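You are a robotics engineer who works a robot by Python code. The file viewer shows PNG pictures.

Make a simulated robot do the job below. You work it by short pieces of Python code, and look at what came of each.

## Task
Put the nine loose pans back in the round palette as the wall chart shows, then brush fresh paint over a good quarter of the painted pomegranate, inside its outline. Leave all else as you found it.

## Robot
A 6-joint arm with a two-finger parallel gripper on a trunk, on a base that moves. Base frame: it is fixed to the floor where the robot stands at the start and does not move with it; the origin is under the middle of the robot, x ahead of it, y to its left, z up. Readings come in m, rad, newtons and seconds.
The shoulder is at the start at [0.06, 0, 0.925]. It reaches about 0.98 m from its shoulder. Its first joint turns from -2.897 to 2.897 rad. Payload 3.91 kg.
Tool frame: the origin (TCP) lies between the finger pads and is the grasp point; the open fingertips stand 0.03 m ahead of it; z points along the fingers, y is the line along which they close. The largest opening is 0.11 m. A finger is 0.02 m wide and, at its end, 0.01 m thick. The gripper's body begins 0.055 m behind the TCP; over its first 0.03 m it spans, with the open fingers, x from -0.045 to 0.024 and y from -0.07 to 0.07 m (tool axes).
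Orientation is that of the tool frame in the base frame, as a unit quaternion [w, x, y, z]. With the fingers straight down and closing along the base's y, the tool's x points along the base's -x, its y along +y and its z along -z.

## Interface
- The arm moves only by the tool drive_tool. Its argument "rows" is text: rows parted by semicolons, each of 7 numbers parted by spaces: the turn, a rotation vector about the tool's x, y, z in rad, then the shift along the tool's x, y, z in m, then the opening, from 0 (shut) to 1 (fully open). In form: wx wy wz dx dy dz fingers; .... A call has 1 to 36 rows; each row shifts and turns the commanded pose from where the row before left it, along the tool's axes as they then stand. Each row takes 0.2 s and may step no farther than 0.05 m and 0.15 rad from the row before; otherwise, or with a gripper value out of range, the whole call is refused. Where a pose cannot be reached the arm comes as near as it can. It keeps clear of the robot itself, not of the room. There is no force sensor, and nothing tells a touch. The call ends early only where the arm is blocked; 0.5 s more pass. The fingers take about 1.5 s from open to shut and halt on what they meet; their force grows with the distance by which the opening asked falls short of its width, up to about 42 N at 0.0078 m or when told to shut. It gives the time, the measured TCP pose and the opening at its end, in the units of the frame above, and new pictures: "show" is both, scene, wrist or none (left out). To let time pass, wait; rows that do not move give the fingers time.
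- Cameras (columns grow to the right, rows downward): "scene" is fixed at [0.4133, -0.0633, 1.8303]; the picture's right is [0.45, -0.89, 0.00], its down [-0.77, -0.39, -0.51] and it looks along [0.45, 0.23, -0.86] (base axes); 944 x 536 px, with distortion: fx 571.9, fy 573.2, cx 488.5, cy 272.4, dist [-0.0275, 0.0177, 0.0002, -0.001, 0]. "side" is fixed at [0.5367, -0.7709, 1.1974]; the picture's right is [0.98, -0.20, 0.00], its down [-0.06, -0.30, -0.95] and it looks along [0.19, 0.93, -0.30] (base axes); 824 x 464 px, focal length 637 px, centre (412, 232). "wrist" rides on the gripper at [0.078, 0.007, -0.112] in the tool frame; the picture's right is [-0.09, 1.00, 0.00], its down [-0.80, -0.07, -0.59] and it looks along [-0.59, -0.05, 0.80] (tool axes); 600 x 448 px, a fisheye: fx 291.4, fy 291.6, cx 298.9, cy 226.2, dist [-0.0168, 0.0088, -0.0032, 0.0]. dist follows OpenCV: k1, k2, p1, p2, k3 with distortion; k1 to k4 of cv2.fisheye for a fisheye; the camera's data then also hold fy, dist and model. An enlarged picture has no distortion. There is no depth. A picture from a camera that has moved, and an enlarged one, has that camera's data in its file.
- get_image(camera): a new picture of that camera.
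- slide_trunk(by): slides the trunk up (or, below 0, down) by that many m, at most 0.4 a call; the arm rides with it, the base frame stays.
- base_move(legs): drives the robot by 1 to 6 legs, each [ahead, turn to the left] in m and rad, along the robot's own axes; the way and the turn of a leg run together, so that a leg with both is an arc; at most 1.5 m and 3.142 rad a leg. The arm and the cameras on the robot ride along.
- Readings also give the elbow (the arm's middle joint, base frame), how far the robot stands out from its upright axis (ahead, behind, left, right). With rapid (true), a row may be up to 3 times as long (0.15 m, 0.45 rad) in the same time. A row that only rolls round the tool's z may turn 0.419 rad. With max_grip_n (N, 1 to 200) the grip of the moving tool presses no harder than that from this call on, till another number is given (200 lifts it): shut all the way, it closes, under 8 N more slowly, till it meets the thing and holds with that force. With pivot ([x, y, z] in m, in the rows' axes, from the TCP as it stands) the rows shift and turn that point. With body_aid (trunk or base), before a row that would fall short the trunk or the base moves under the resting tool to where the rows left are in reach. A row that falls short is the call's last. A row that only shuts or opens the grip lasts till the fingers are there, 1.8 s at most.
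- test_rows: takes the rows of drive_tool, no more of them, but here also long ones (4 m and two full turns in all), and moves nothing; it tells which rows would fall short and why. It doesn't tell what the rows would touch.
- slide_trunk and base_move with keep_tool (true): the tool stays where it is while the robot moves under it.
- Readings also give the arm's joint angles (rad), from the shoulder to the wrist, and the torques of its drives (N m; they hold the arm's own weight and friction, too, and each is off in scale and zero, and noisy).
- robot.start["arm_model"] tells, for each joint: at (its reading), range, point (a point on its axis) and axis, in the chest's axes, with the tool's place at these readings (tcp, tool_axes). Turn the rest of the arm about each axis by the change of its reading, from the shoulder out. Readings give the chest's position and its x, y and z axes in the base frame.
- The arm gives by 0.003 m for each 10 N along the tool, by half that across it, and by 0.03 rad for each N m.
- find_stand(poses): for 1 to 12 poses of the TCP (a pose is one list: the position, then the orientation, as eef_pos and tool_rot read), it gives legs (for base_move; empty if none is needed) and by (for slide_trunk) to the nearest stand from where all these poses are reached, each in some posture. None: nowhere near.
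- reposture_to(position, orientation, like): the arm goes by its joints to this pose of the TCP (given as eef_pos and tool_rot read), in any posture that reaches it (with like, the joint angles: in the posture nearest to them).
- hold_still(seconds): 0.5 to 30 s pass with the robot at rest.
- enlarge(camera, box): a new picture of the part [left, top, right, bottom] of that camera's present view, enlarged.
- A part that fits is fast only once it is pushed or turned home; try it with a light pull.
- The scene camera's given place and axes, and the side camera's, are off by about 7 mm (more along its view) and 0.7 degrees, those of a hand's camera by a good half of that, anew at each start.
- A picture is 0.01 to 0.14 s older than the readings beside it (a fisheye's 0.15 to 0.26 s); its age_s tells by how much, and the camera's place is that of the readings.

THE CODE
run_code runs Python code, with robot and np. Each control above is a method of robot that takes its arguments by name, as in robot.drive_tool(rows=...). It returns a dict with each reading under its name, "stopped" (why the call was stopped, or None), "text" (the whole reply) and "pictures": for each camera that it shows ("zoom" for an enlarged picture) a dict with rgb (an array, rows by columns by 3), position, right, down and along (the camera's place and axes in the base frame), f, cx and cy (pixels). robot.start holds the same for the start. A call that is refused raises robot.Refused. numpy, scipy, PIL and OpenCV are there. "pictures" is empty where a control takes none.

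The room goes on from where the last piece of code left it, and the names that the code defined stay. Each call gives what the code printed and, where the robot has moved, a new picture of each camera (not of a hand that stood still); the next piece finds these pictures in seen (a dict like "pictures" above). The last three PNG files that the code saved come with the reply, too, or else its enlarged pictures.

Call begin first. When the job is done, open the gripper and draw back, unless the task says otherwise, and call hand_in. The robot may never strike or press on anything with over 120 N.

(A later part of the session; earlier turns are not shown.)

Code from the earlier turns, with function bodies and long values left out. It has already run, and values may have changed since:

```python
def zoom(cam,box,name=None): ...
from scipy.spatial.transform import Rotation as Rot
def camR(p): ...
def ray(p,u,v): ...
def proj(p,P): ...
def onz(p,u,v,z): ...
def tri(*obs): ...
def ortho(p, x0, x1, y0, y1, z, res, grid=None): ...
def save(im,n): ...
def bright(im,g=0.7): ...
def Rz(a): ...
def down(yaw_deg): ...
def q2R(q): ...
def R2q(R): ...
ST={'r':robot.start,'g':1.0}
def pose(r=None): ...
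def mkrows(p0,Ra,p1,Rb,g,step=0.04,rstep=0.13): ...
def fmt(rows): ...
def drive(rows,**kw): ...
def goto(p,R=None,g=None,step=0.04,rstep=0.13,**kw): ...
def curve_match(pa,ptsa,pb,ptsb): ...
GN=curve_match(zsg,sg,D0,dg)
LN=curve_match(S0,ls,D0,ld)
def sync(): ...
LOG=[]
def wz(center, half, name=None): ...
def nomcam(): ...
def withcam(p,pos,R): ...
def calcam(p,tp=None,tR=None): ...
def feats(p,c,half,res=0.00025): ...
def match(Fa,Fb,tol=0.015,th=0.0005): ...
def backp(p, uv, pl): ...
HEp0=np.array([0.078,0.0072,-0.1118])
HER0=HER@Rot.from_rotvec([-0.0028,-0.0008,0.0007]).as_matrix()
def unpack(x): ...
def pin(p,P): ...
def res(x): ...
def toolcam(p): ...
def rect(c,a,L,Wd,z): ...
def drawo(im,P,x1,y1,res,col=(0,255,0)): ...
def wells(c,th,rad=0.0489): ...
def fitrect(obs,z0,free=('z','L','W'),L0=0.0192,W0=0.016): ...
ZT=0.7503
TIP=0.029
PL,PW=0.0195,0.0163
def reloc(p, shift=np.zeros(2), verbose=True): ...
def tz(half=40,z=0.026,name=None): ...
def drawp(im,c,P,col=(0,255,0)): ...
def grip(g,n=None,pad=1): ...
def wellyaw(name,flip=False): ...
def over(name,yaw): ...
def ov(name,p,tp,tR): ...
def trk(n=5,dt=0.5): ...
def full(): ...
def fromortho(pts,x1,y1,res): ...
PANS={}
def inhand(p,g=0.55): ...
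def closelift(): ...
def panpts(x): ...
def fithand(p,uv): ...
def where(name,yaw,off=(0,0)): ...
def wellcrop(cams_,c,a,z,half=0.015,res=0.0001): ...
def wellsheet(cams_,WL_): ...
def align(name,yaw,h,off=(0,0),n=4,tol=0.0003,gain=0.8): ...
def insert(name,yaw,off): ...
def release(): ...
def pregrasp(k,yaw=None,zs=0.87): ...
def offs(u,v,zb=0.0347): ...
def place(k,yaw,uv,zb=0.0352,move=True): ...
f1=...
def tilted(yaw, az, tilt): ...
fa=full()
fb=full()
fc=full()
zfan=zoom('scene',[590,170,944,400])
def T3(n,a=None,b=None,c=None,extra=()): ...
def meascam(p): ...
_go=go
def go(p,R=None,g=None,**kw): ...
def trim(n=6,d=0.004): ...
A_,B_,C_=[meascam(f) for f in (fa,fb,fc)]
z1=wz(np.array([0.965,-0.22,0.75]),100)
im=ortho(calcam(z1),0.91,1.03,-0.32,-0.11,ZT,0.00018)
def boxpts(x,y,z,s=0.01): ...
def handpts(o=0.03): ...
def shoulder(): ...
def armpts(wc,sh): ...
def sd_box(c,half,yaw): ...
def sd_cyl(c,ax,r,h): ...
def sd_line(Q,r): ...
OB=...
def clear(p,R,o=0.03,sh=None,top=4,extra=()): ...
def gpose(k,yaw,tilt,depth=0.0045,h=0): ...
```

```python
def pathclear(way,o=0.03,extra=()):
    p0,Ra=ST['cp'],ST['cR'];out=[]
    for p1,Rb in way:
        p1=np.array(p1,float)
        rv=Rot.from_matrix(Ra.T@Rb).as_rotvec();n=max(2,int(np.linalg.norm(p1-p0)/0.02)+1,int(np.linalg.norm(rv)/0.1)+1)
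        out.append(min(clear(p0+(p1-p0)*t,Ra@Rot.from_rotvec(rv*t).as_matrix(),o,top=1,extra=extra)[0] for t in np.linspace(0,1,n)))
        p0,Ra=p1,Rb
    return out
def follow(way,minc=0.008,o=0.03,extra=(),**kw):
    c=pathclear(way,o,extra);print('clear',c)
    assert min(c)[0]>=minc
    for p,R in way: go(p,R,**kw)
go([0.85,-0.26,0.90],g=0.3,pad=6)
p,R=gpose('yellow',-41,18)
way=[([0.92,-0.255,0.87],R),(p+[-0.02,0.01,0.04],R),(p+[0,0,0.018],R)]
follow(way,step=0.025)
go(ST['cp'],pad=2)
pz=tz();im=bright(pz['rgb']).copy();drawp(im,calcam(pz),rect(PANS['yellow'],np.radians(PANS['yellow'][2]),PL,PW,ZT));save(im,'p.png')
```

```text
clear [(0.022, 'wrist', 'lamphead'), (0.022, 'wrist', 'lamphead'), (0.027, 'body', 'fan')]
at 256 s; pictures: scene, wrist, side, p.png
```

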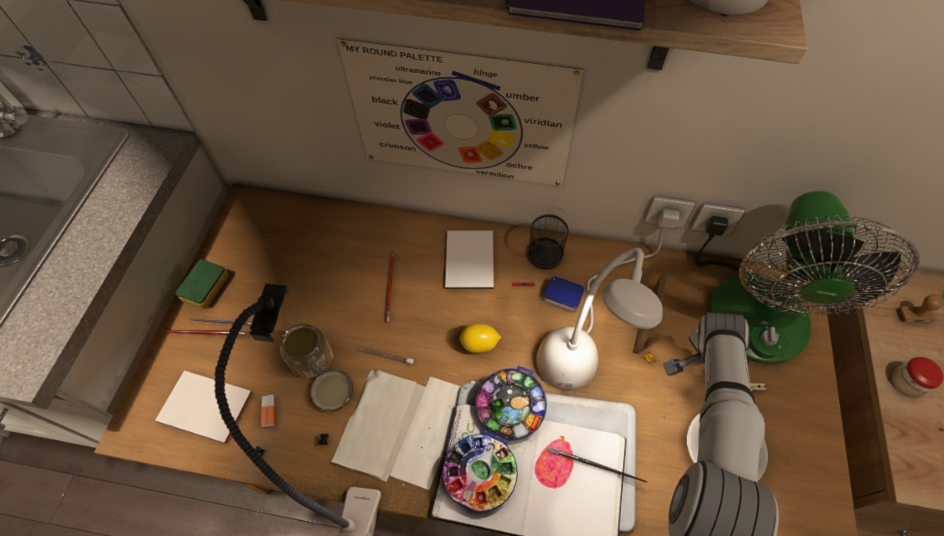

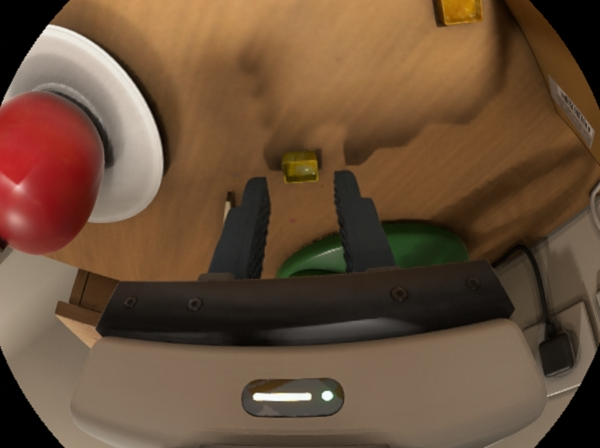

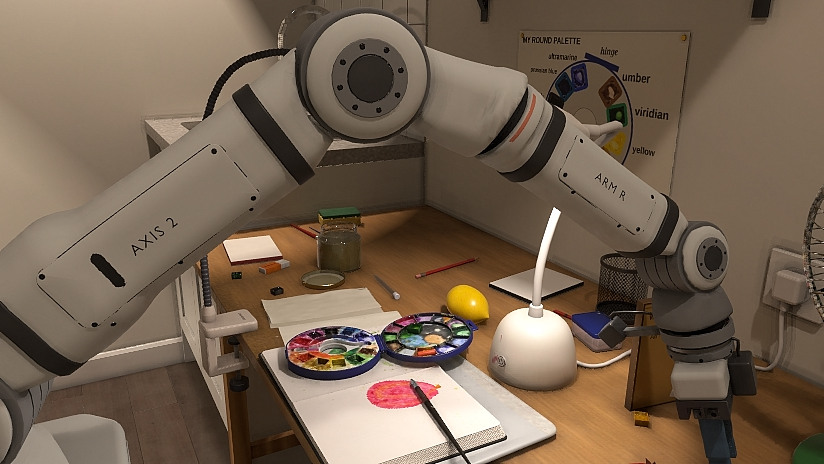

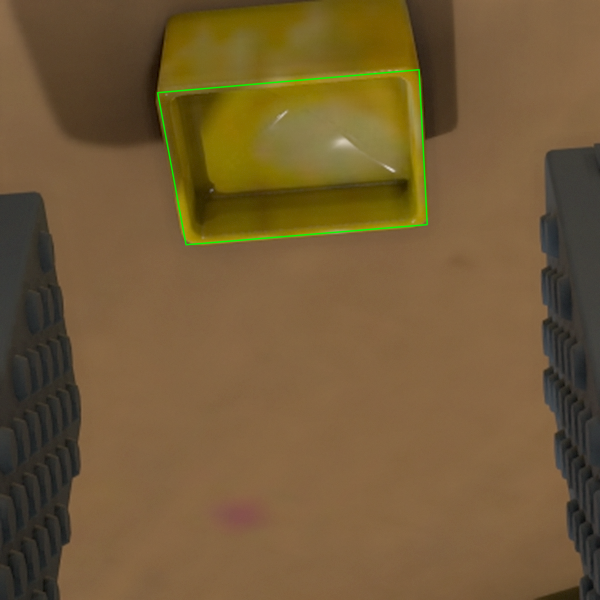

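```python
go(p,step=0.006,pad=3)
print(grip(0,10,pad=2))
go(p+[0,0,0.012],step=0.006)
pb=tz();save(bright(pb['rgb']),'p.png')
R2=tilted(-10,-10,18)
dp=np.array([0.70,-0.40,ZT-0.0045])-R2[:,2]*TIP
way=[(p+[-0.02,0.0,0.04],R),([0.92,-0.275,0.86],R),([0.86,-0.275,0.895],R2),([0.72,-0.30,0.88],R2),(dp+[0,0,0.03],R2)]
follow(way,o=0.02,step=0.03)
print(ST['r']['opening'])
go(dp+[0,0,0.0005],step=0.005,pad=3)
print(grip(0.3,pad=2))
go(dp+[0,0,0.015],step=0.007)
go([0.70,-0.40,0.82],down(80),pad=3)
pz=wz(np.array([0.70,-0.40,ZT]),40)
save(bright(ortho(calcam(pz),0.68,0.72,-0.42,-0.38,ZT,0.00008)),'o.png')
```

```text
0.0187
clear [(0.025, 'rack', 'pom'), (0.033, 'body', 'fan'), (0.042, 'finger', 'pom'), (0.04, 'finger', 'pom'), (0.06, 'finger', 'plate')]
0.0187
0.0329
at 274 s; pictures: scene, wrist, side, p.png, o.png
```

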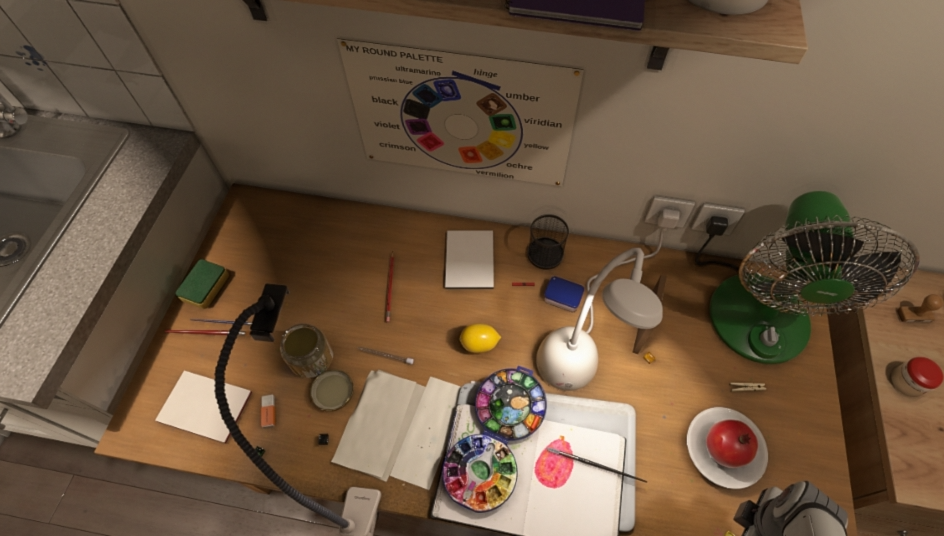

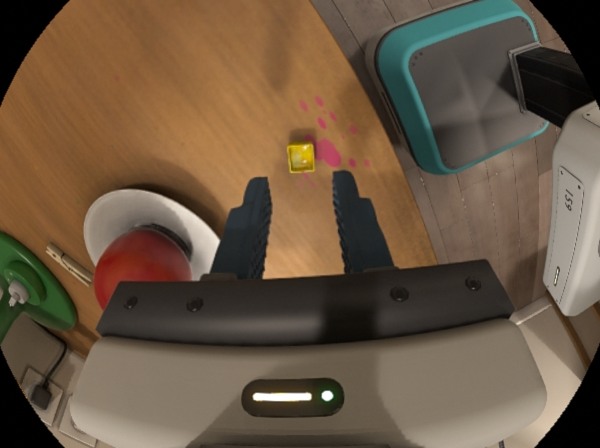

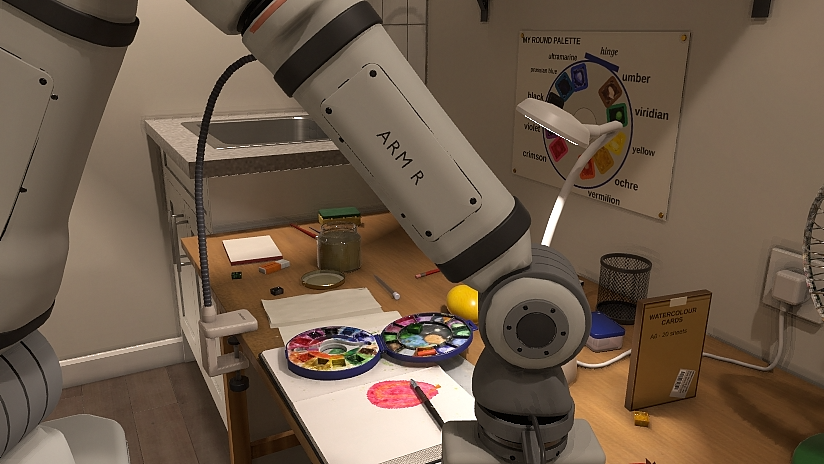

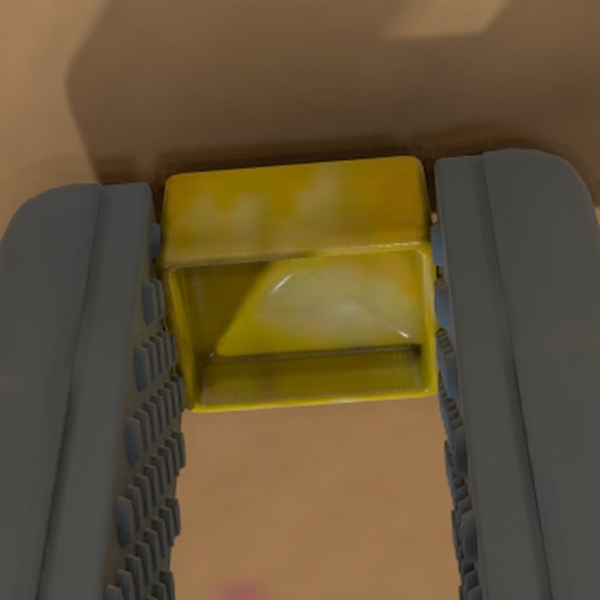

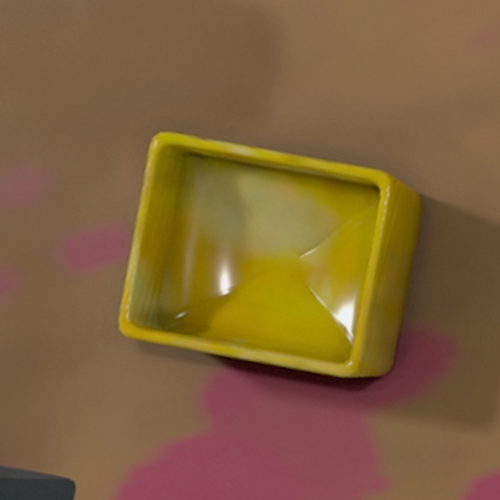

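```python
o=fromortho([(153,129),(395,172),(358,379),(116,334)],0.72,-0.38,0.00008);print(o);PANS['yellow']=o[0]
pa=pregrasp('yellow',zs=0.82);pb=closelift()
save(np.hstack([inhand(pa,0.8),inhand(pb,0.8)]),'p.png')
```

```text
(array([ 0.6997, -0.4004, 79.7564]), np.float64(0.019677398201998143), np.float64(0.016743715238859026))
opening 0.0161 0.0161
at 282 s; pictures: scene, wrist, side, p.png
```

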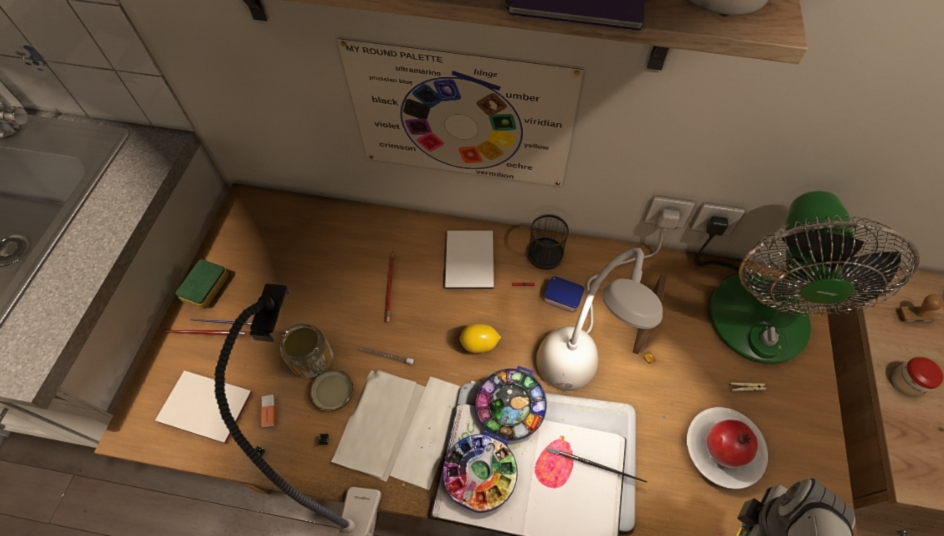

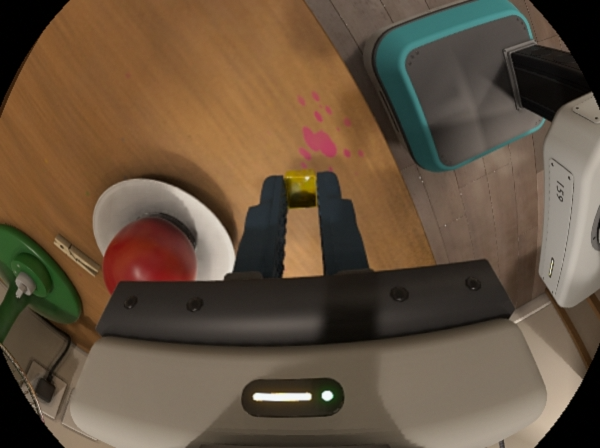

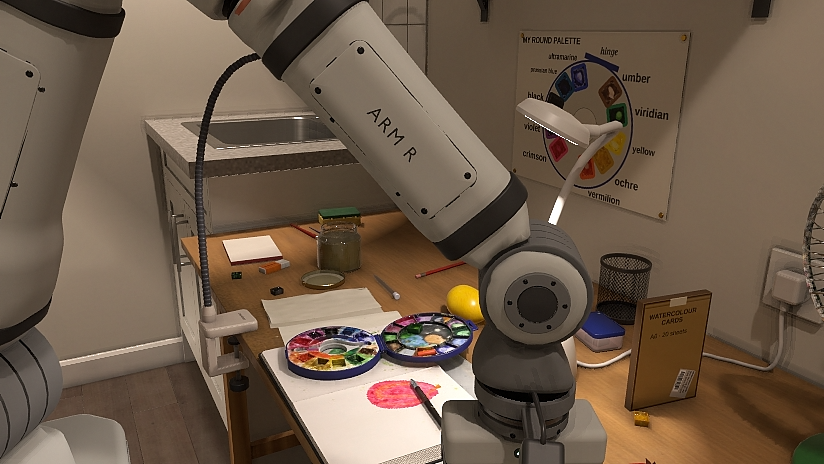

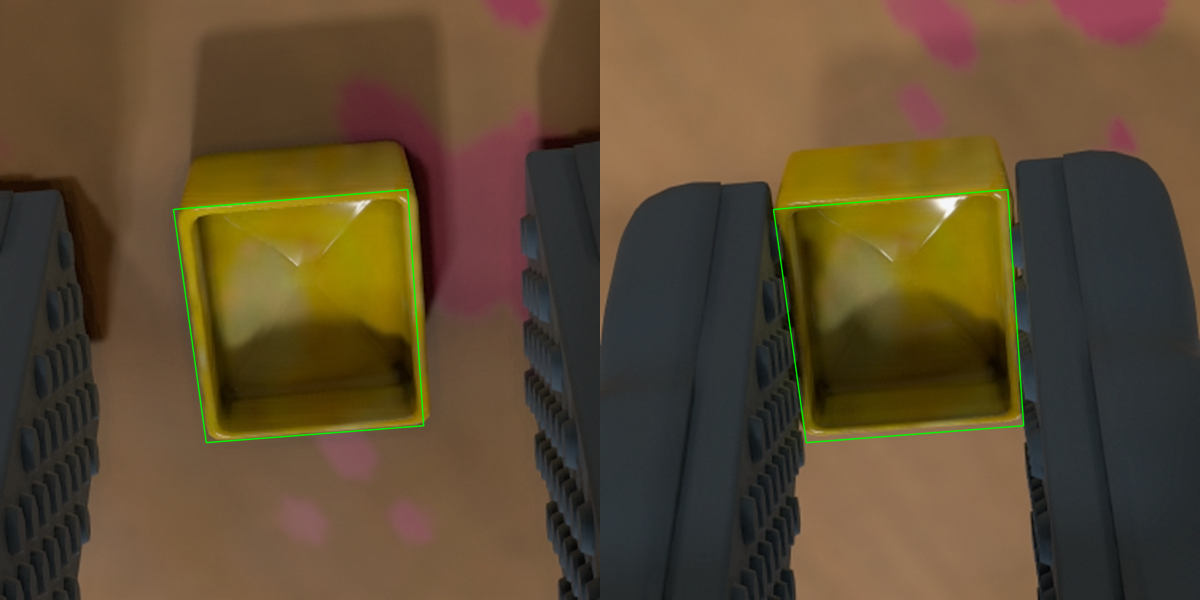

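```python
k='yellow';yaw=wellyaw(k);print(yaw)
b=place(k,yaw,(294,144),zb=0.0349)
if b[2]<-0.002:
    release()
    go([ST['cp'][0],ST['cp'][1],0.88],g=0.25)
    p,R=gpose('ochre',74,25)
    way=[([0.68,-0.22,0.90],down(60)),([0.82,-0.22,0.90],tilted(74,74,15)),([0.93,-0.19,0.86],R),(p+[-0.003,-0.008,0.03],R),(p+[0,0,0.016],R)]
    print(pathclear(way,0.028))
```

```text
89.57193185643678
off (np.float64(-0.0005308183008964898), 0.0)
pan bottom vs well (tool axes x,y; z up) mm [0.99 1.47] 4.76 tcp-cmd [-1.35 -1.72 -0.24]
pan bottom vs well (tool axes x,y; z up) mm [ 0.06 -0.05] 3.24 tcp-cmd [-1.32 -1.81 -0.  ]
pan bottom vs well (tool axes x,y; z up) mm [-0.08 -0.23] 0.76 tcp-cmd [-1.11 -1.68  0.51]
pan bottom vs well (tool axes x,y; z up) mm [-0.47  0.65] -1.89 tcp-cmd [-1.87 -1.27 -0.13]
pan bottom vs well (tool axes x,y; z up) mm [-0.02  0.29] -3.11 tcp-cmd [-1.82 -1.49  0.15]
[(0.087, 'wrist', 'lamphead'), (0.076, 'wrist', 'lamphead'), (0.031, 'rack', 'fan'), (0.021, 'finger', 'box'), (0.013, 'finger', 'box')]
at 295 s; pictures: scene, wrist, side, p2.png, s.png
```

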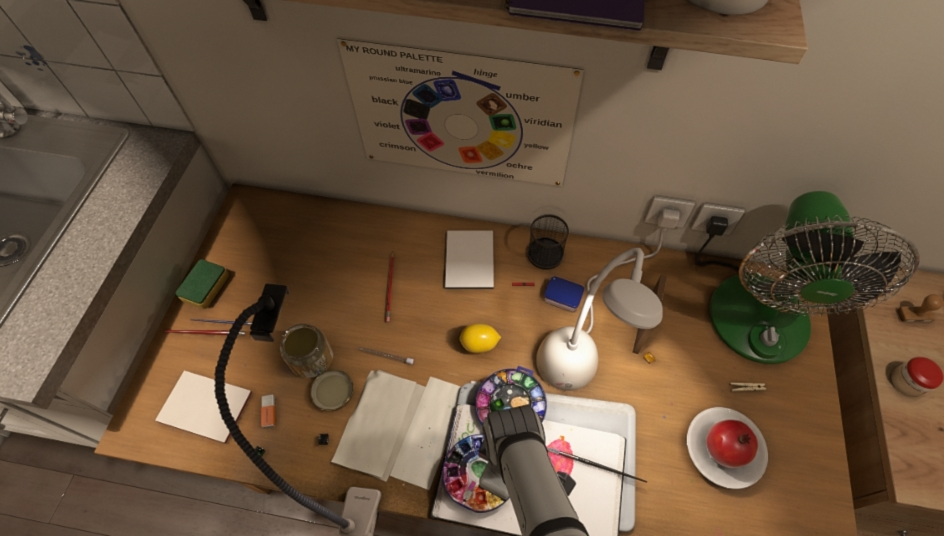

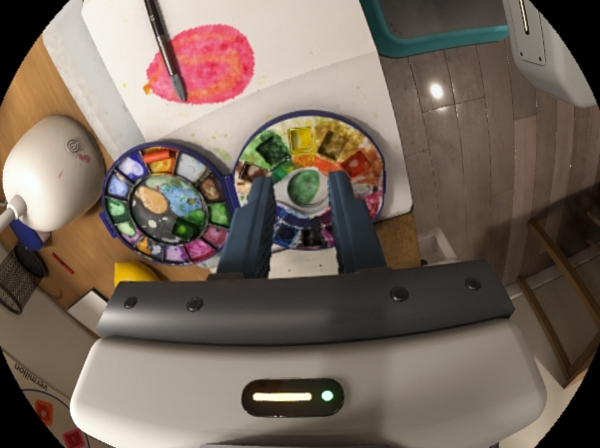

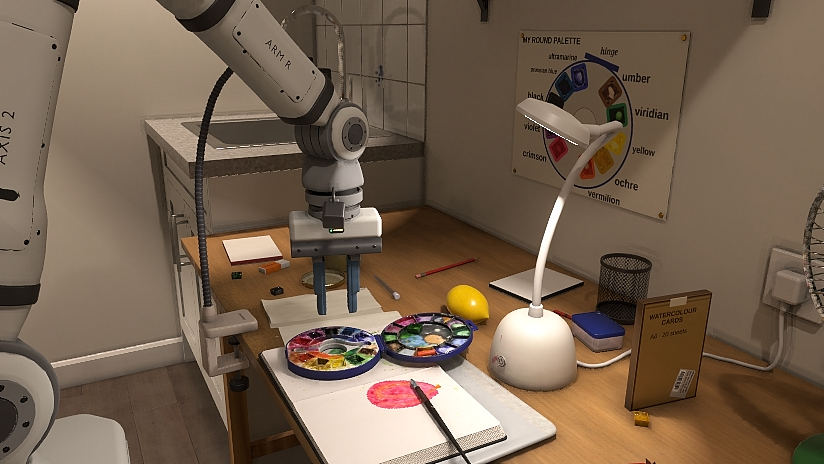

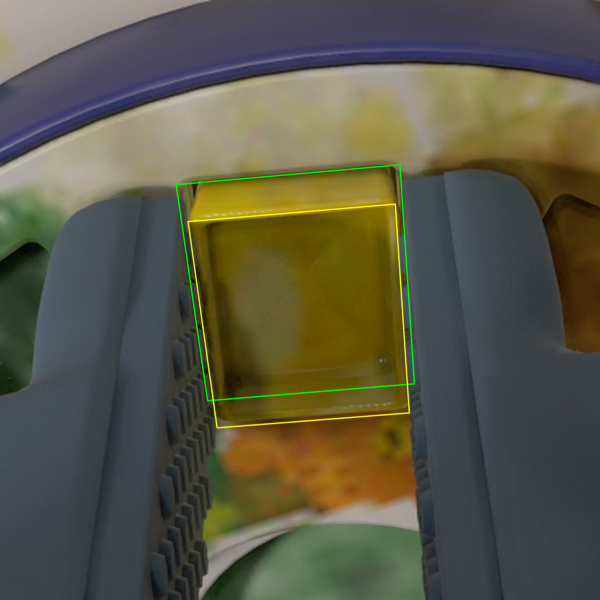

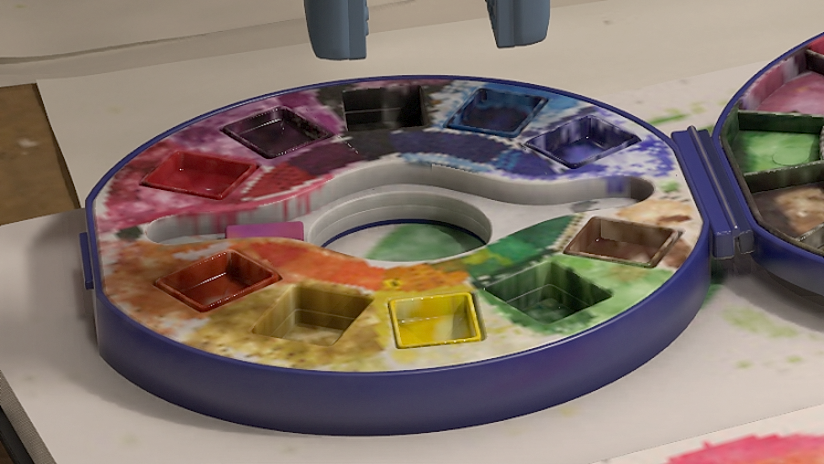

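```python
p,R=gpose('ochre',72,25,depth=0.0038)
way=[([0.68,-0.22,0.90],down(60)),([0.82,-0.22,0.90],tilted(72,72,15)),([0.93,-0.19,0.86],R)]
follow(way,o=0.028,step=0.03)
print(ST['r']['opening'])
follow([(p+[-0.003,-0.008,0.035],R),(p+[0,0,0.018],R)],o=0.028,step=0.012,pad=2)
print(ST['r']['opening'])
pz=tz(55);im=bright(pz['rgb']).copy();drawp(im,calcam(pz),rect(PANS['ochre'],np.radians(PANS['ochre'][2]),PL,PW,ZT));save(im,'p.png')
s=zoom('side',[560,270,780,450])
```

```text
clear [(0.087, 'wrist', 'lamphead'), (0.076, 'wrist', 'lamphead'), (0.031, 'rack', 'fan')]
0.0281
clear [(0.02, 'finger', 'box'), (0.012, 'finger', 'box')]
0.0281
at 303 s; pictures: scene, wrist, side, p.png
```

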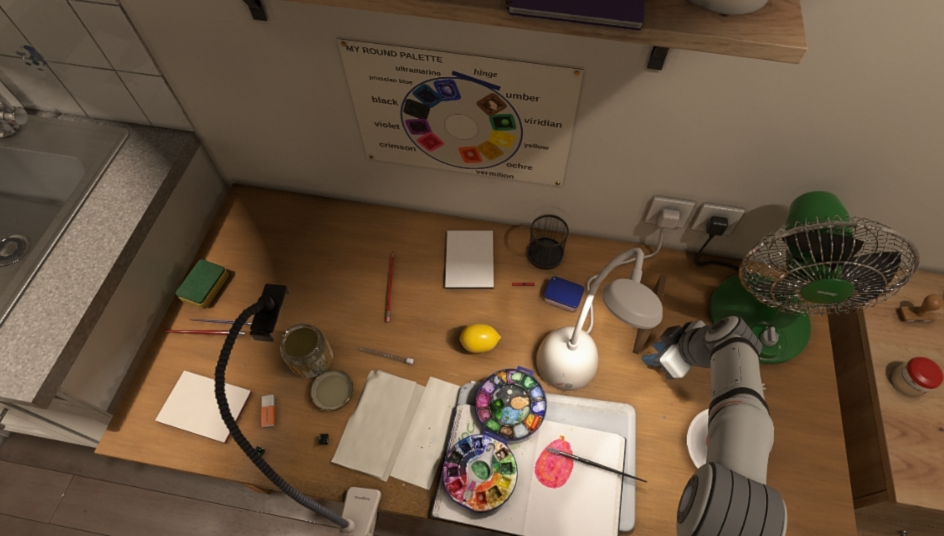

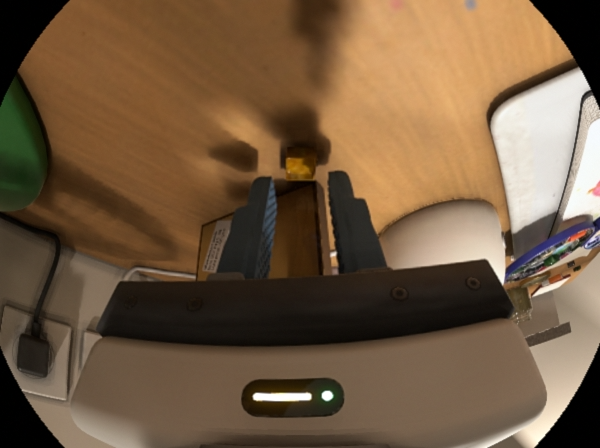

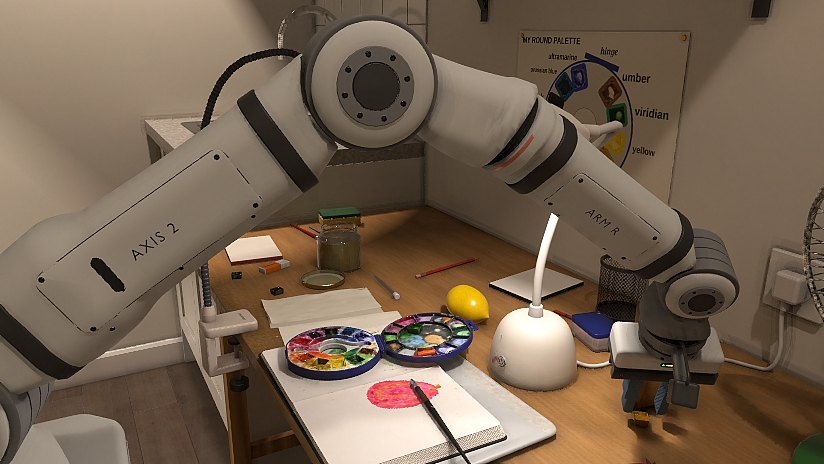

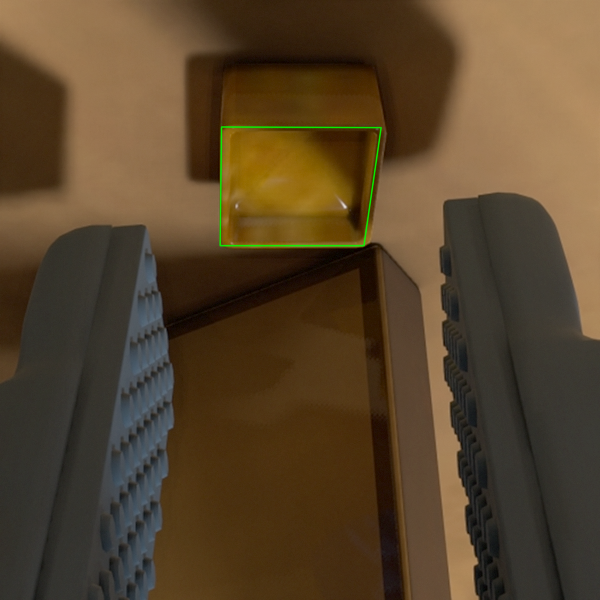

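```python
go(p,step=0.005,pad=3)
print(grip(0,10,pad=2))
go(p+[-0.001,-0.003,0.012],step=0.006,pad=1)
pb=tz();save(bright(pb['rgb']),'p.png')
R2=tilted(20,20,25)
dp=np.array([0.725,-0.47,ZT-0.0038])-R2[:,2]*TIP
way=[(p+[-0.003,-0.010,0.035],R),([0.93,-0.19,0.86],R),([0.82,-0.21,0.90],R),([0.72,-0.26,0.89],R2),([0.71,-0.47,0.86],R2),(dp+[0,0,0.025],R2)]
follow(way,o=0.017,step=0.025)
print(ST['r']['opening'])
go(dp+[0,0,0.0005],step=0.005,pad=3)
print(grip(0.28,pad=2))
go(dp+[0,0,0.015],step=0.007)
go([0.725,-0.47,0.82],down(20),pad=3)
pz=wz(np.array([0.725,-0.47,ZT]),40)
save(bright(ortho(calcam(pz),0.705,0.745,-0.49,-0.45,ZT,0.00008)),'o.png')
```

```text
0.0161
clear [(0.014, 'finger', 'box'), (0.022, 'finger', 'box'), (0.031, 'rack', 'fan'), (0.093, 'finger', 'pom'), (0.074, 'finger', 'pom'), (0.081, 'finger', 'plate')]
0.0162
0.0311
at 321 s; pictures: scene, wrist, side, p.png, o.png
```

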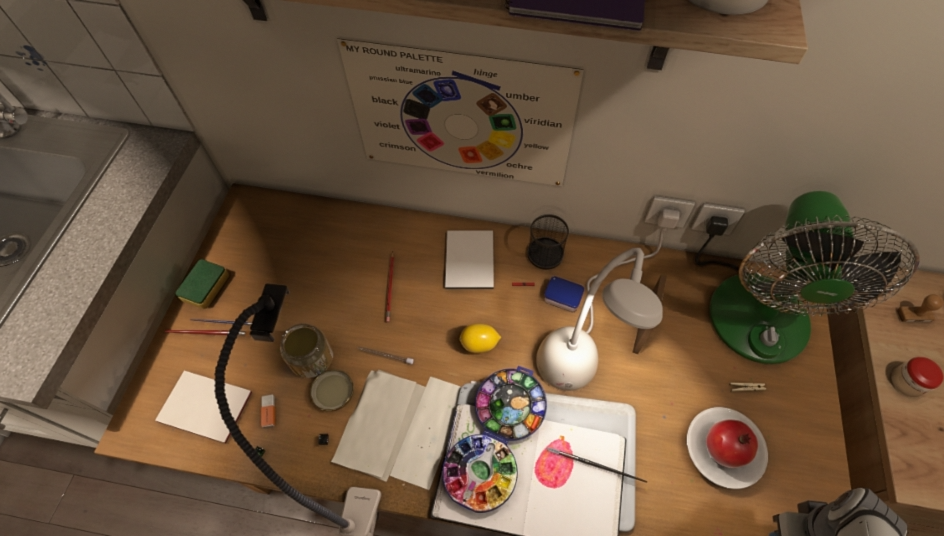

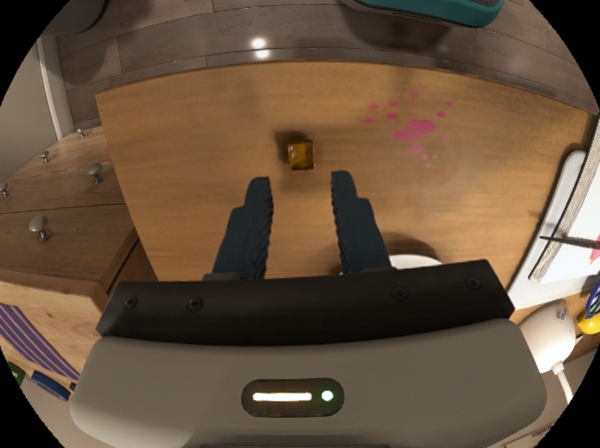

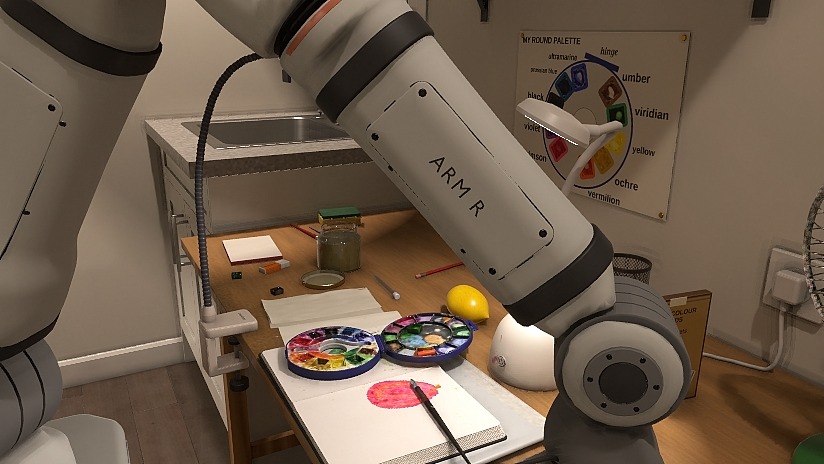

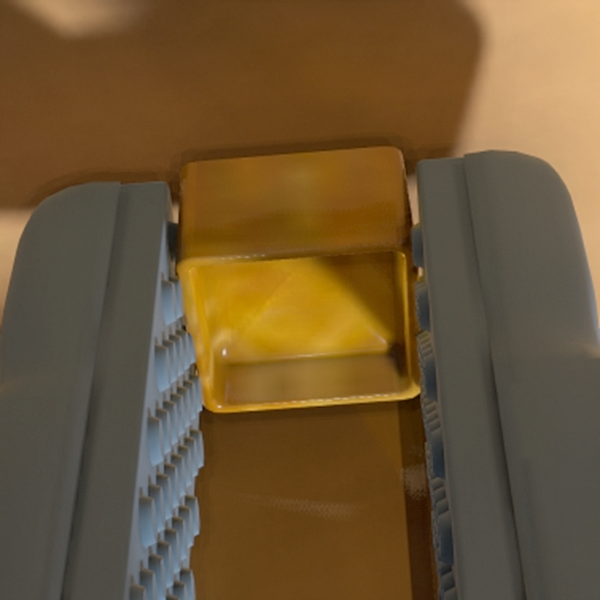

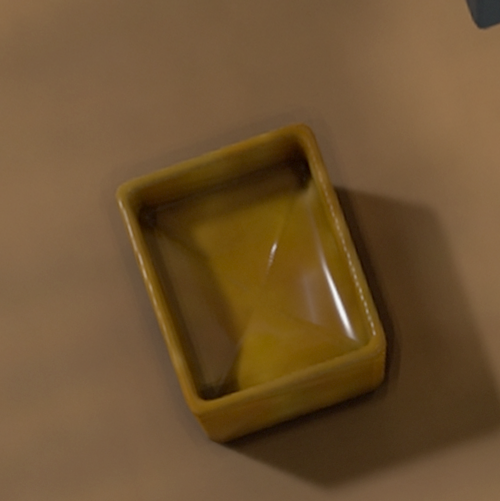

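```python
o=fromortho([(113,187),(308,119),(388,348),(194,419)],0.745,-0.45,0.00008);print(o);PANS['ochre']=o[0]
pa=pregrasp('ochre',zs=0.82);pb=closelift()
save(np.hstack([inhand(pa,0.7),inhand(pb,0.7)]),'p.png')
```

```text
(array([ 0.7235, -0.4701, 19.4572]), np.float64(0.01953220929644162), np.float64(0.01652353473080142))
opening 0.0162 0.0162
at 328 s; pictures: scene, wrist, side, p.png
```

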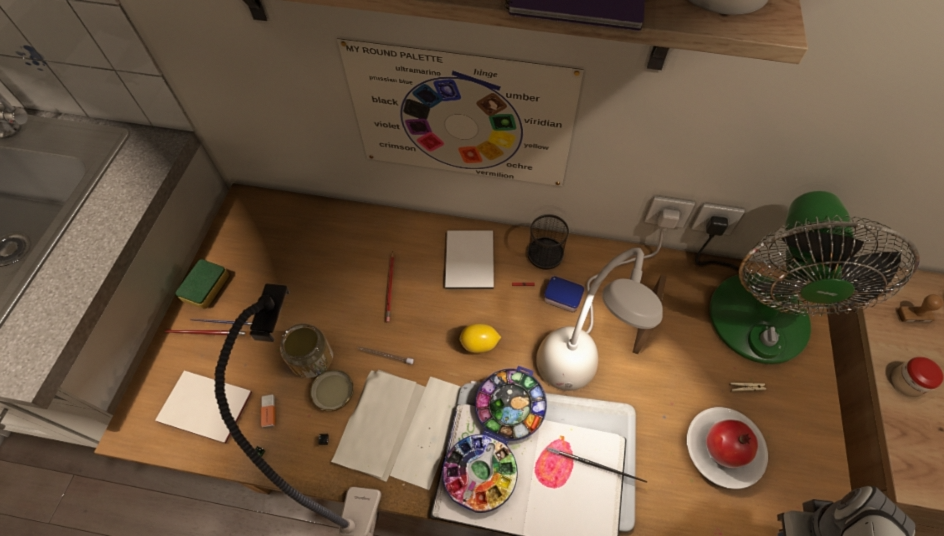

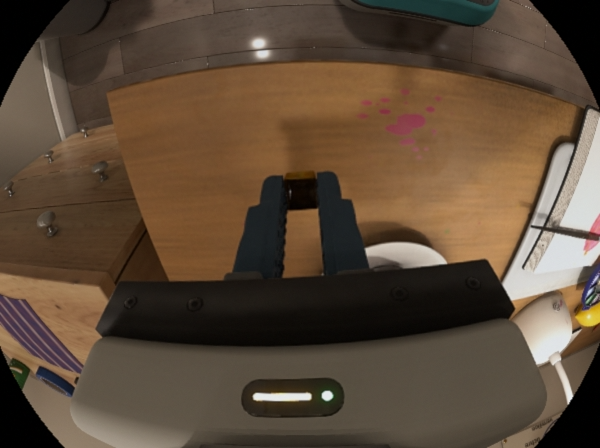

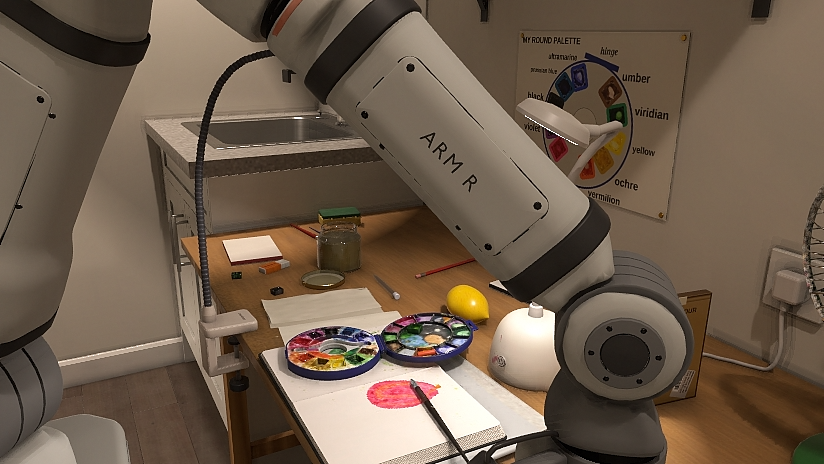

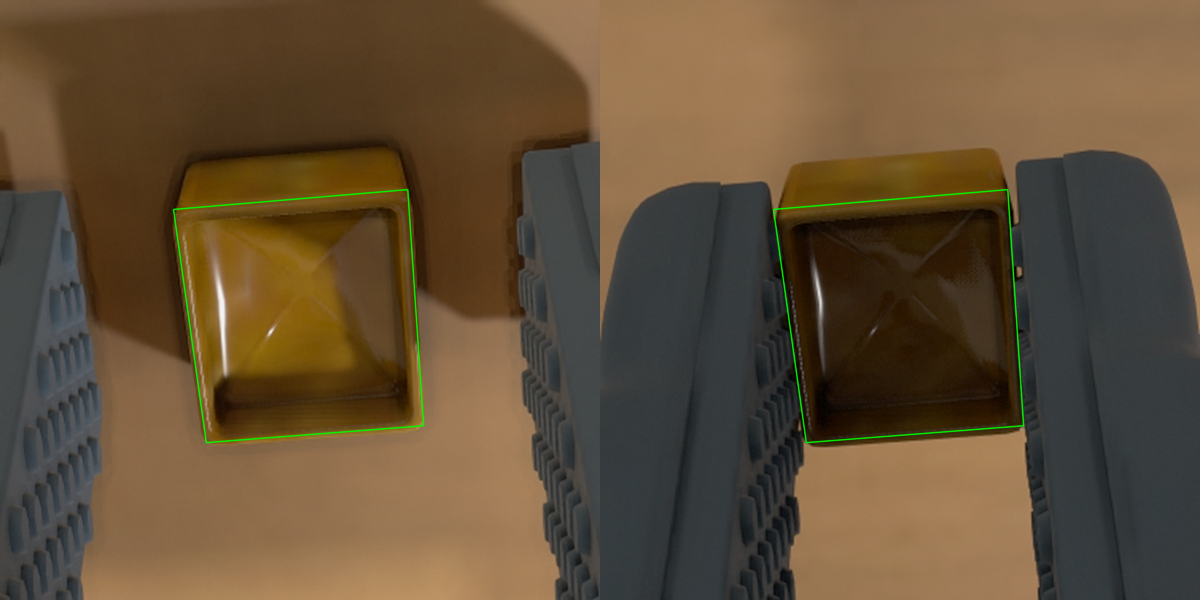

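```python
k='ochre';yaw=wellyaw(k);print(yaw)
b=place(k,yaw,(295,155),zb=0.0346)
if b[2]<-0.002:
    release()
    go([ST['cp'][0],ST['cp'][1],0.88],g=0.28)
print(fromortho([(0,0),(1,0),(1,1),(0,1)],0,0,1)[1])
z3b=zoom('scene',[220,390,380,480])
save(bright(ortho(z3b,0.40,0.56,0.28,0.50,0.7465,0.00025),0.55),'o.png')
```

```text
59.75661886326884
off (np.float64(-0.0012714746024606585), 0.0)
pan bottom vs well (tool axes x,y; z up) mm [-0.68  1.16] 5.48 tcp-cmd [-1.11 -0.03  0.48]
pan bottom vs well (tool axes x,y; z up) mm [-0.08 -0.08] 2.81 tcp-cmd [-1.   -0.01  0.29]
pan bottom vs well (tool axes x,y; z up) mm [-0.09 -0.05] -0.24 tcp-cmd [-0.95  0.04  0.24]
pan bottom vs well (tool axes x,y; z up) mm [-0.52  0.1 ] -3.48 tcp-cmd [-0.85  0.49 -0.99]
pan bottom vs well (tool axes x,y; z up) mm [-0.65  0.03] -4.11 tcp-cmd [-0.64  0.82 -0.13]
1.0
at 342 s; pictures: scene, wrist, side, p2.png, s.png, o.png
```

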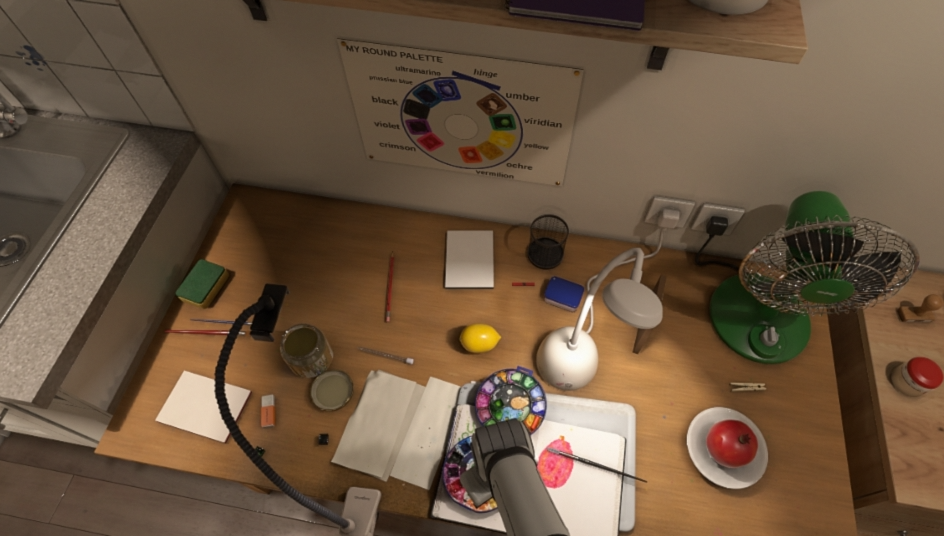

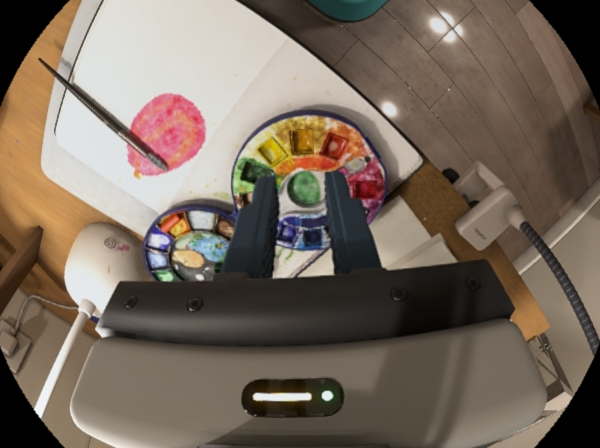

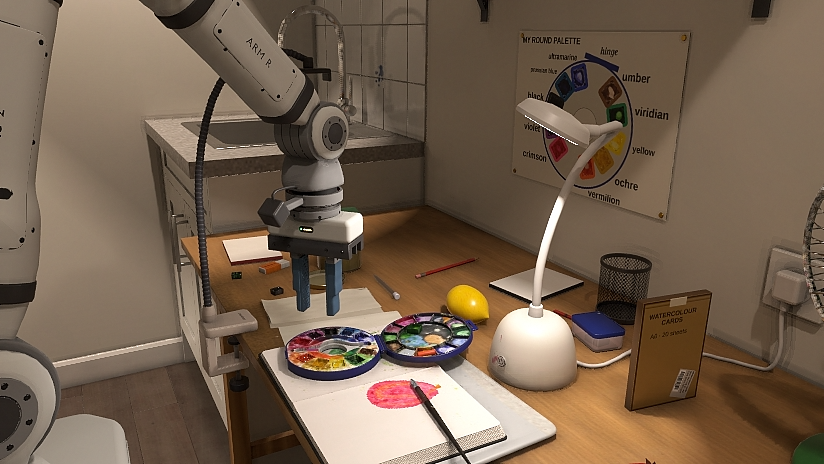

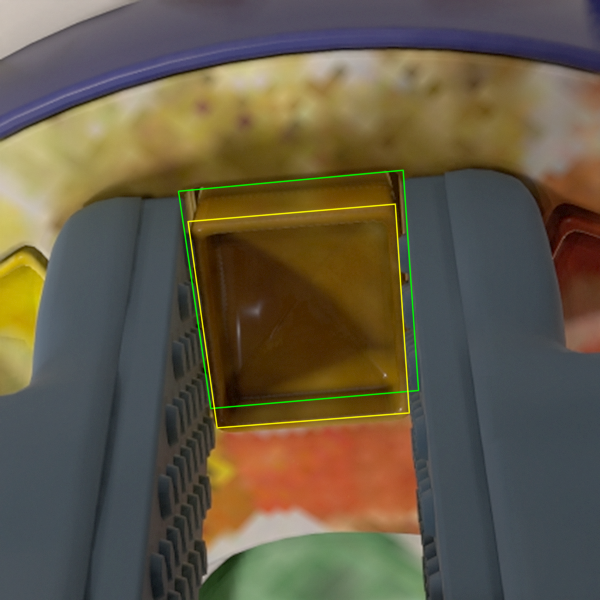

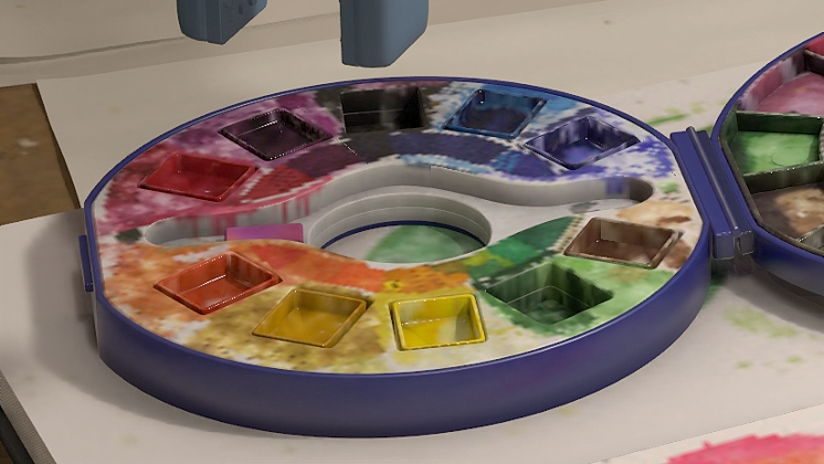

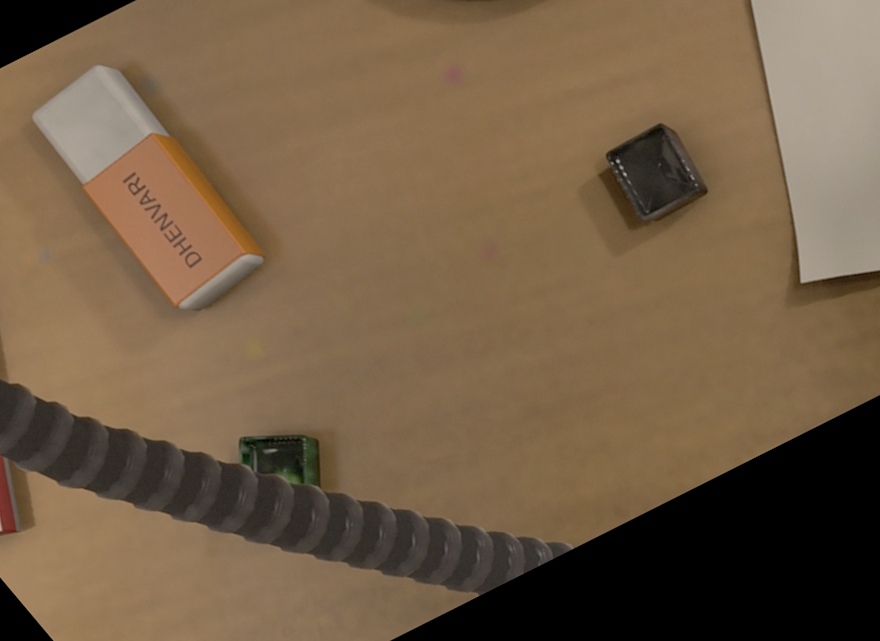

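```python
PANS['black']=np.array([0.519,0.339,30.]);PANS['viridian']=np.array([0.442,0.433,0.])
DN=np.array([np.cos(np.radians(16.6)),np.sin(np.radians(16.6))]);DT=np.array([-DN[1],DN[0]])
E0=np.array([0.59,-0.226]);print('edge n',E0@DN,np.array([0.4637,0.1883])@DN,np.array([0.30,0.71])@DN, 't range',np.array([0.7073,-0.633])@DT,np.array([0.30,0.71])@DT)
dn0=0.50
def standxy(t,gap): return DN*(dn0-gap)+DT*t
def shof(t,gap,h): return np.r_[standxy(t,gap)+0.06*DN,h]
for k,yaws in (('black',(30,-150)),('viridian',(0,))):
  for t in (0.1,0.2,0.3,0.4,0.5):
    for gap in (0.36,0.5):
        row=[]
        for h in (0.75,0.83,0.925,1.05):
            p,R=gpose(k,yaws[0],0);c=clear(p,R,sh=shof(t,gap,h),top=1)[0];c2=clear(p+[0,0,0.03],R,sh=shof(t,gap,h),top=1)[0]
            row.append((c[0],c2[0],c2[1]))
        print(k,t,gap,standxy(t,gap).round(2),row)
```

```text
edge n 0.5008447479009046 0.4981692973618388 0.4903355131970712 t range -0.8086855719019671 0.5947025176487525
black 0.1 0.36 [0.11 0.14] [(-0.032, -0.035, 'forearm'), (-0.045, -0.045, 'forearm'), (-0.051, -0.051, 'forearm'), (-0.041, -0.041, 'forearm')]
black 0.1 0.5 [-0.03  0.1 ] [(-0.019, -0.025, 'forearm'), (-0.031, -0.034, 'forearm'), (-0.043, -0.044, 'forearm'), (-0.05, -0.052, 'forearm')]
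black 0.2 0.36 [0.08 0.23] [(-0.004, -0.013, 'forearm'), (-0.022, -0.027, 'forearm'), (-0.04, -0.044, 'forearm'), (-0.053, -0.053, 'forearm')]
black 0.2 0.5 [-0.06  0.19] [(0.002, -0.008, 'forearm'), (-0.011, -0.02, 'forearm'), (-0.027, -0.032, 'forearm'), (-0.041, -0.048, 'forearm')]
black 0.3 0.36 [0.05 0.33] [(0.02, 0.008, 'forearm'), (0.001, -0.008, 'forearm'), (-0.023, -0.027, 'forearm'), (-0.054, -0.055, 'forearm')]
black 0.3 0.5 [-0.09  0.29] [(0.021, 0.01, 'forearm'), (0.009, -0.003, 'forearm'), (-0.009, -0.018, 'forearm'), (-0.028, -0.035, 'forearm')]
black 0.4 0.36 [0.02 0.42] [(0.038, 0.026, 'forearm'), (0.022, 0.01, 'forearm'), (-0.004, -0.01, 'forearm'), (-0.036, -0.039, 'forearm')]
black 0.4 0.5 [-0.11  0.38] [(0.039, 0.026, 'forearm'), (0.027, 0.014, 'forearm'), (0.01, -0.002, 'forearm'), (-0.011, -0.019, 'forearm')]
black 0.5 0.36 [-0.01  0.52] [(0.054, 0.039, 'forearm'), (0.039, 0.026, 'forearm'), (0.017, 0.006, 'forearm'), (-0.012, -0.019, 'forearm')]
black 0.5 0.5 [-0.14  0.48] [(0.055, 0.04, 'forearm'), (0.044, 0.029, 'forearm'), (0.03, 0.016, 'forearm'), (0.01, -0.002, 'forearm')]
viridian 0.1 0.36 [0.11 0.14] [(0.045, 0.041, 'forearm'), (0.037, 0.033, 'forearm'), (0.028, 0.027, 'forearm'), (0.024, 0.024, 'forearm')]
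viridian 0.1 0.5 [-0.03  0.1 ] [(0.066, 0.059, 'forearm'), (0.057, 0.051, 'forearm'), (0.047, 0.043, 'forearm'), (0.038, 0.036, 'forearm')]
viridian 0.2 0.36 [0.08 0.23] [(0.074, 0.067, 'forearm'), (0.061, 0.056, 'forearm'), (0.047, 0.046, 'forearm'), (0.036, 0.036, 'forearm')]
viridian 0.2 0.5 [-0.06  0.19] [(0.085, 0.076, 'forearm'), (0.075, 0.067, 'forearm'), (0.062, 0.057, 'forearm'), (0.049, 0.047, 'forearm')]
viridian 0.3 0.36 [0.05 0.33] [(0.098, 0.087, 'forearm'), (0.084, 0.077, 'forearm'), (0.066, 0.063, 'forearm'), (0.044, 0.045, 'forearm')]
viridian 0.3 0.5 [-0.09  0.29] [(0.101, 0.089, 'forearm'), (0.091, 0.081, 'forearm'), (0.078, 0.071, 'forearm'), (0.061, 0.057, 'forearm')]
viridian 0.4 0.36 [0.02 0.42] [(0.111, 0.091, 'wrist'), (0.101, 0.09, 'forearm'), (0.082, 0.076, 'forearm'), (0.055, 0.055, 'forearm')]
viridian 0.4 0.5 [-0.11  0.38] [(0.111, 0.091, 'wrist'), (0.104, 0.091, 'forearm'), (0.092, 0.082, 'forearm'), (0.075, 0.069, 'forearm')]
viridian 0.5 0.36 [-0.01  0.52] [(0.111, 0.091, 'wrist'), (0.111, 0.091, 'wrist'), (0.097, 0.087, 'forearm'), (0.07, 0.069, 'forearm')]
viridian 0.5 0.5 [-0.14  0.48] [(0.111, 0.091, 'wrist'), (0.111, 0.091, 'wrist'), (0.104, 0.091, 'forearm'), (0.088, 0.079, 'forearm')]
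at 342 s; pictures: none, as the robot has not moved
```

```python
OB['lid']=sd_cyl([0.603,0.381,0.745],[0,0,1],0.042,0.006)
for yaw,az in [(30,210),(-150,210),(120,120),(-60,120)]:
    for t in (10,15,20,25):
        R=tilted(yaw,az,t);p=np.r_[PANS['black'][:2],ZT-0.004]-R[:,2]*TIP
        print(yaw,az,t,clear(p,R,top=3),clear(p+[0,0,0.03],R,top=1))
```

```text
30 210 10 [(0.018, 'forearm', 'goose'), (0.039, 'finger', 'lid'), (0.059, 'body', 'jar')] [(0.02, 'forearm', 'goose')]
30 210 15 [(0.027, 'forearm', 'goose'), (0.037, 'finger', 'lid'), (0.05, 'body', 'jar')] [(0.028, 'forearm', 'goose')]
30 210 20 [(0.028, 'elbow', 'goose'), (0.036, 'finger', 'lid'), (0.04, 'body', 'jar')] [(0.035, 'elbow', 'goose')]
30 210 25 [(0.025, 'elbow', 'goose'), (0.029, 'body', 'jar'), (0.034, 'finger', 'lid')] [(0.031, 'elbow', 'goose')]
-150 210 10 [(0.018, 'forearm', 'goose'), (0.028, 'cam', 'jar'), (0.039, 'finger', 'lid')] [(0.02, 'forearm', 'goose')]
-150 210 15 [(0.016, 'cam', 'jar'), (0.027, 'forearm', 'goose'), (0.037, 'finger', 'lid')] [(0.028, 'forearm', 'goose')]
-150 210 20 [(0.003, 'cam', 'jar'), (0.028, 'elbow', 'goose'), (0.036, 'finger', 'lid')] [(0.032, 'cam', 'jar')]
-150 210 25 [(-0.01, 'cam', 'jar'), (0.025, 'elbow', 'goose'), (0.034, 'finger', 'lid')] [(0.02, 'cam', 'jar')]
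120 120 10 [(0.022, 'finger', 'lid'), (0.024, 'forearm', 'goose'), (0.04, 'rack', 'jar')] [(0.027, 'forearm', 'goose')]
120 120 15 [(0.021, 'finger', 'lid'), (0.037, 'forearm', 'goose'), (0.043, 'rack', 'jar')] [(0.035, 'finger', 'lid')]
120 120 20 [(0.021, 'finger', 'lid'), (0.039, 'body', 'clamp'), (0.047, 'rack', 'jar')] [(0.034, 'finger', 'lid')]
120 120 25 [(0.021, 'finger', 'lid'), (0.035, 'body', 'clamp'), (0.051, 'rack', 'jar')] [(0.034, 'finger', 'lid')]
-60 120 10 [(0.022, 'finger', 'lid'), (0.024, 'forearm', 'goose'), (0.04, 'rack', 'jar')] [(0.027, 'forearm', 'goose')]
-60 120 15 [(0.021, 'finger', 'lid'), (0.037, 'forearm', 'goose'), (0.039, 'body', 'clamp')] [(0.035, 'finger', 'lid')]
-60 120 20 [(0.021, 'finger', 'lid'), (0.035, 'body', 'clamp'), (0.047, 'rack', 'jar')] [(0.034, 'finger', 'lid')]
-60 120 25 [(0.021, 'finger', 'lid'), (0.03, 'body', 'clamp'), (0.051, 'rack', 'jar')] [(0.034, 'finger', 'lid')]
at 342 s; pictures: none, as the robot has not moved
```

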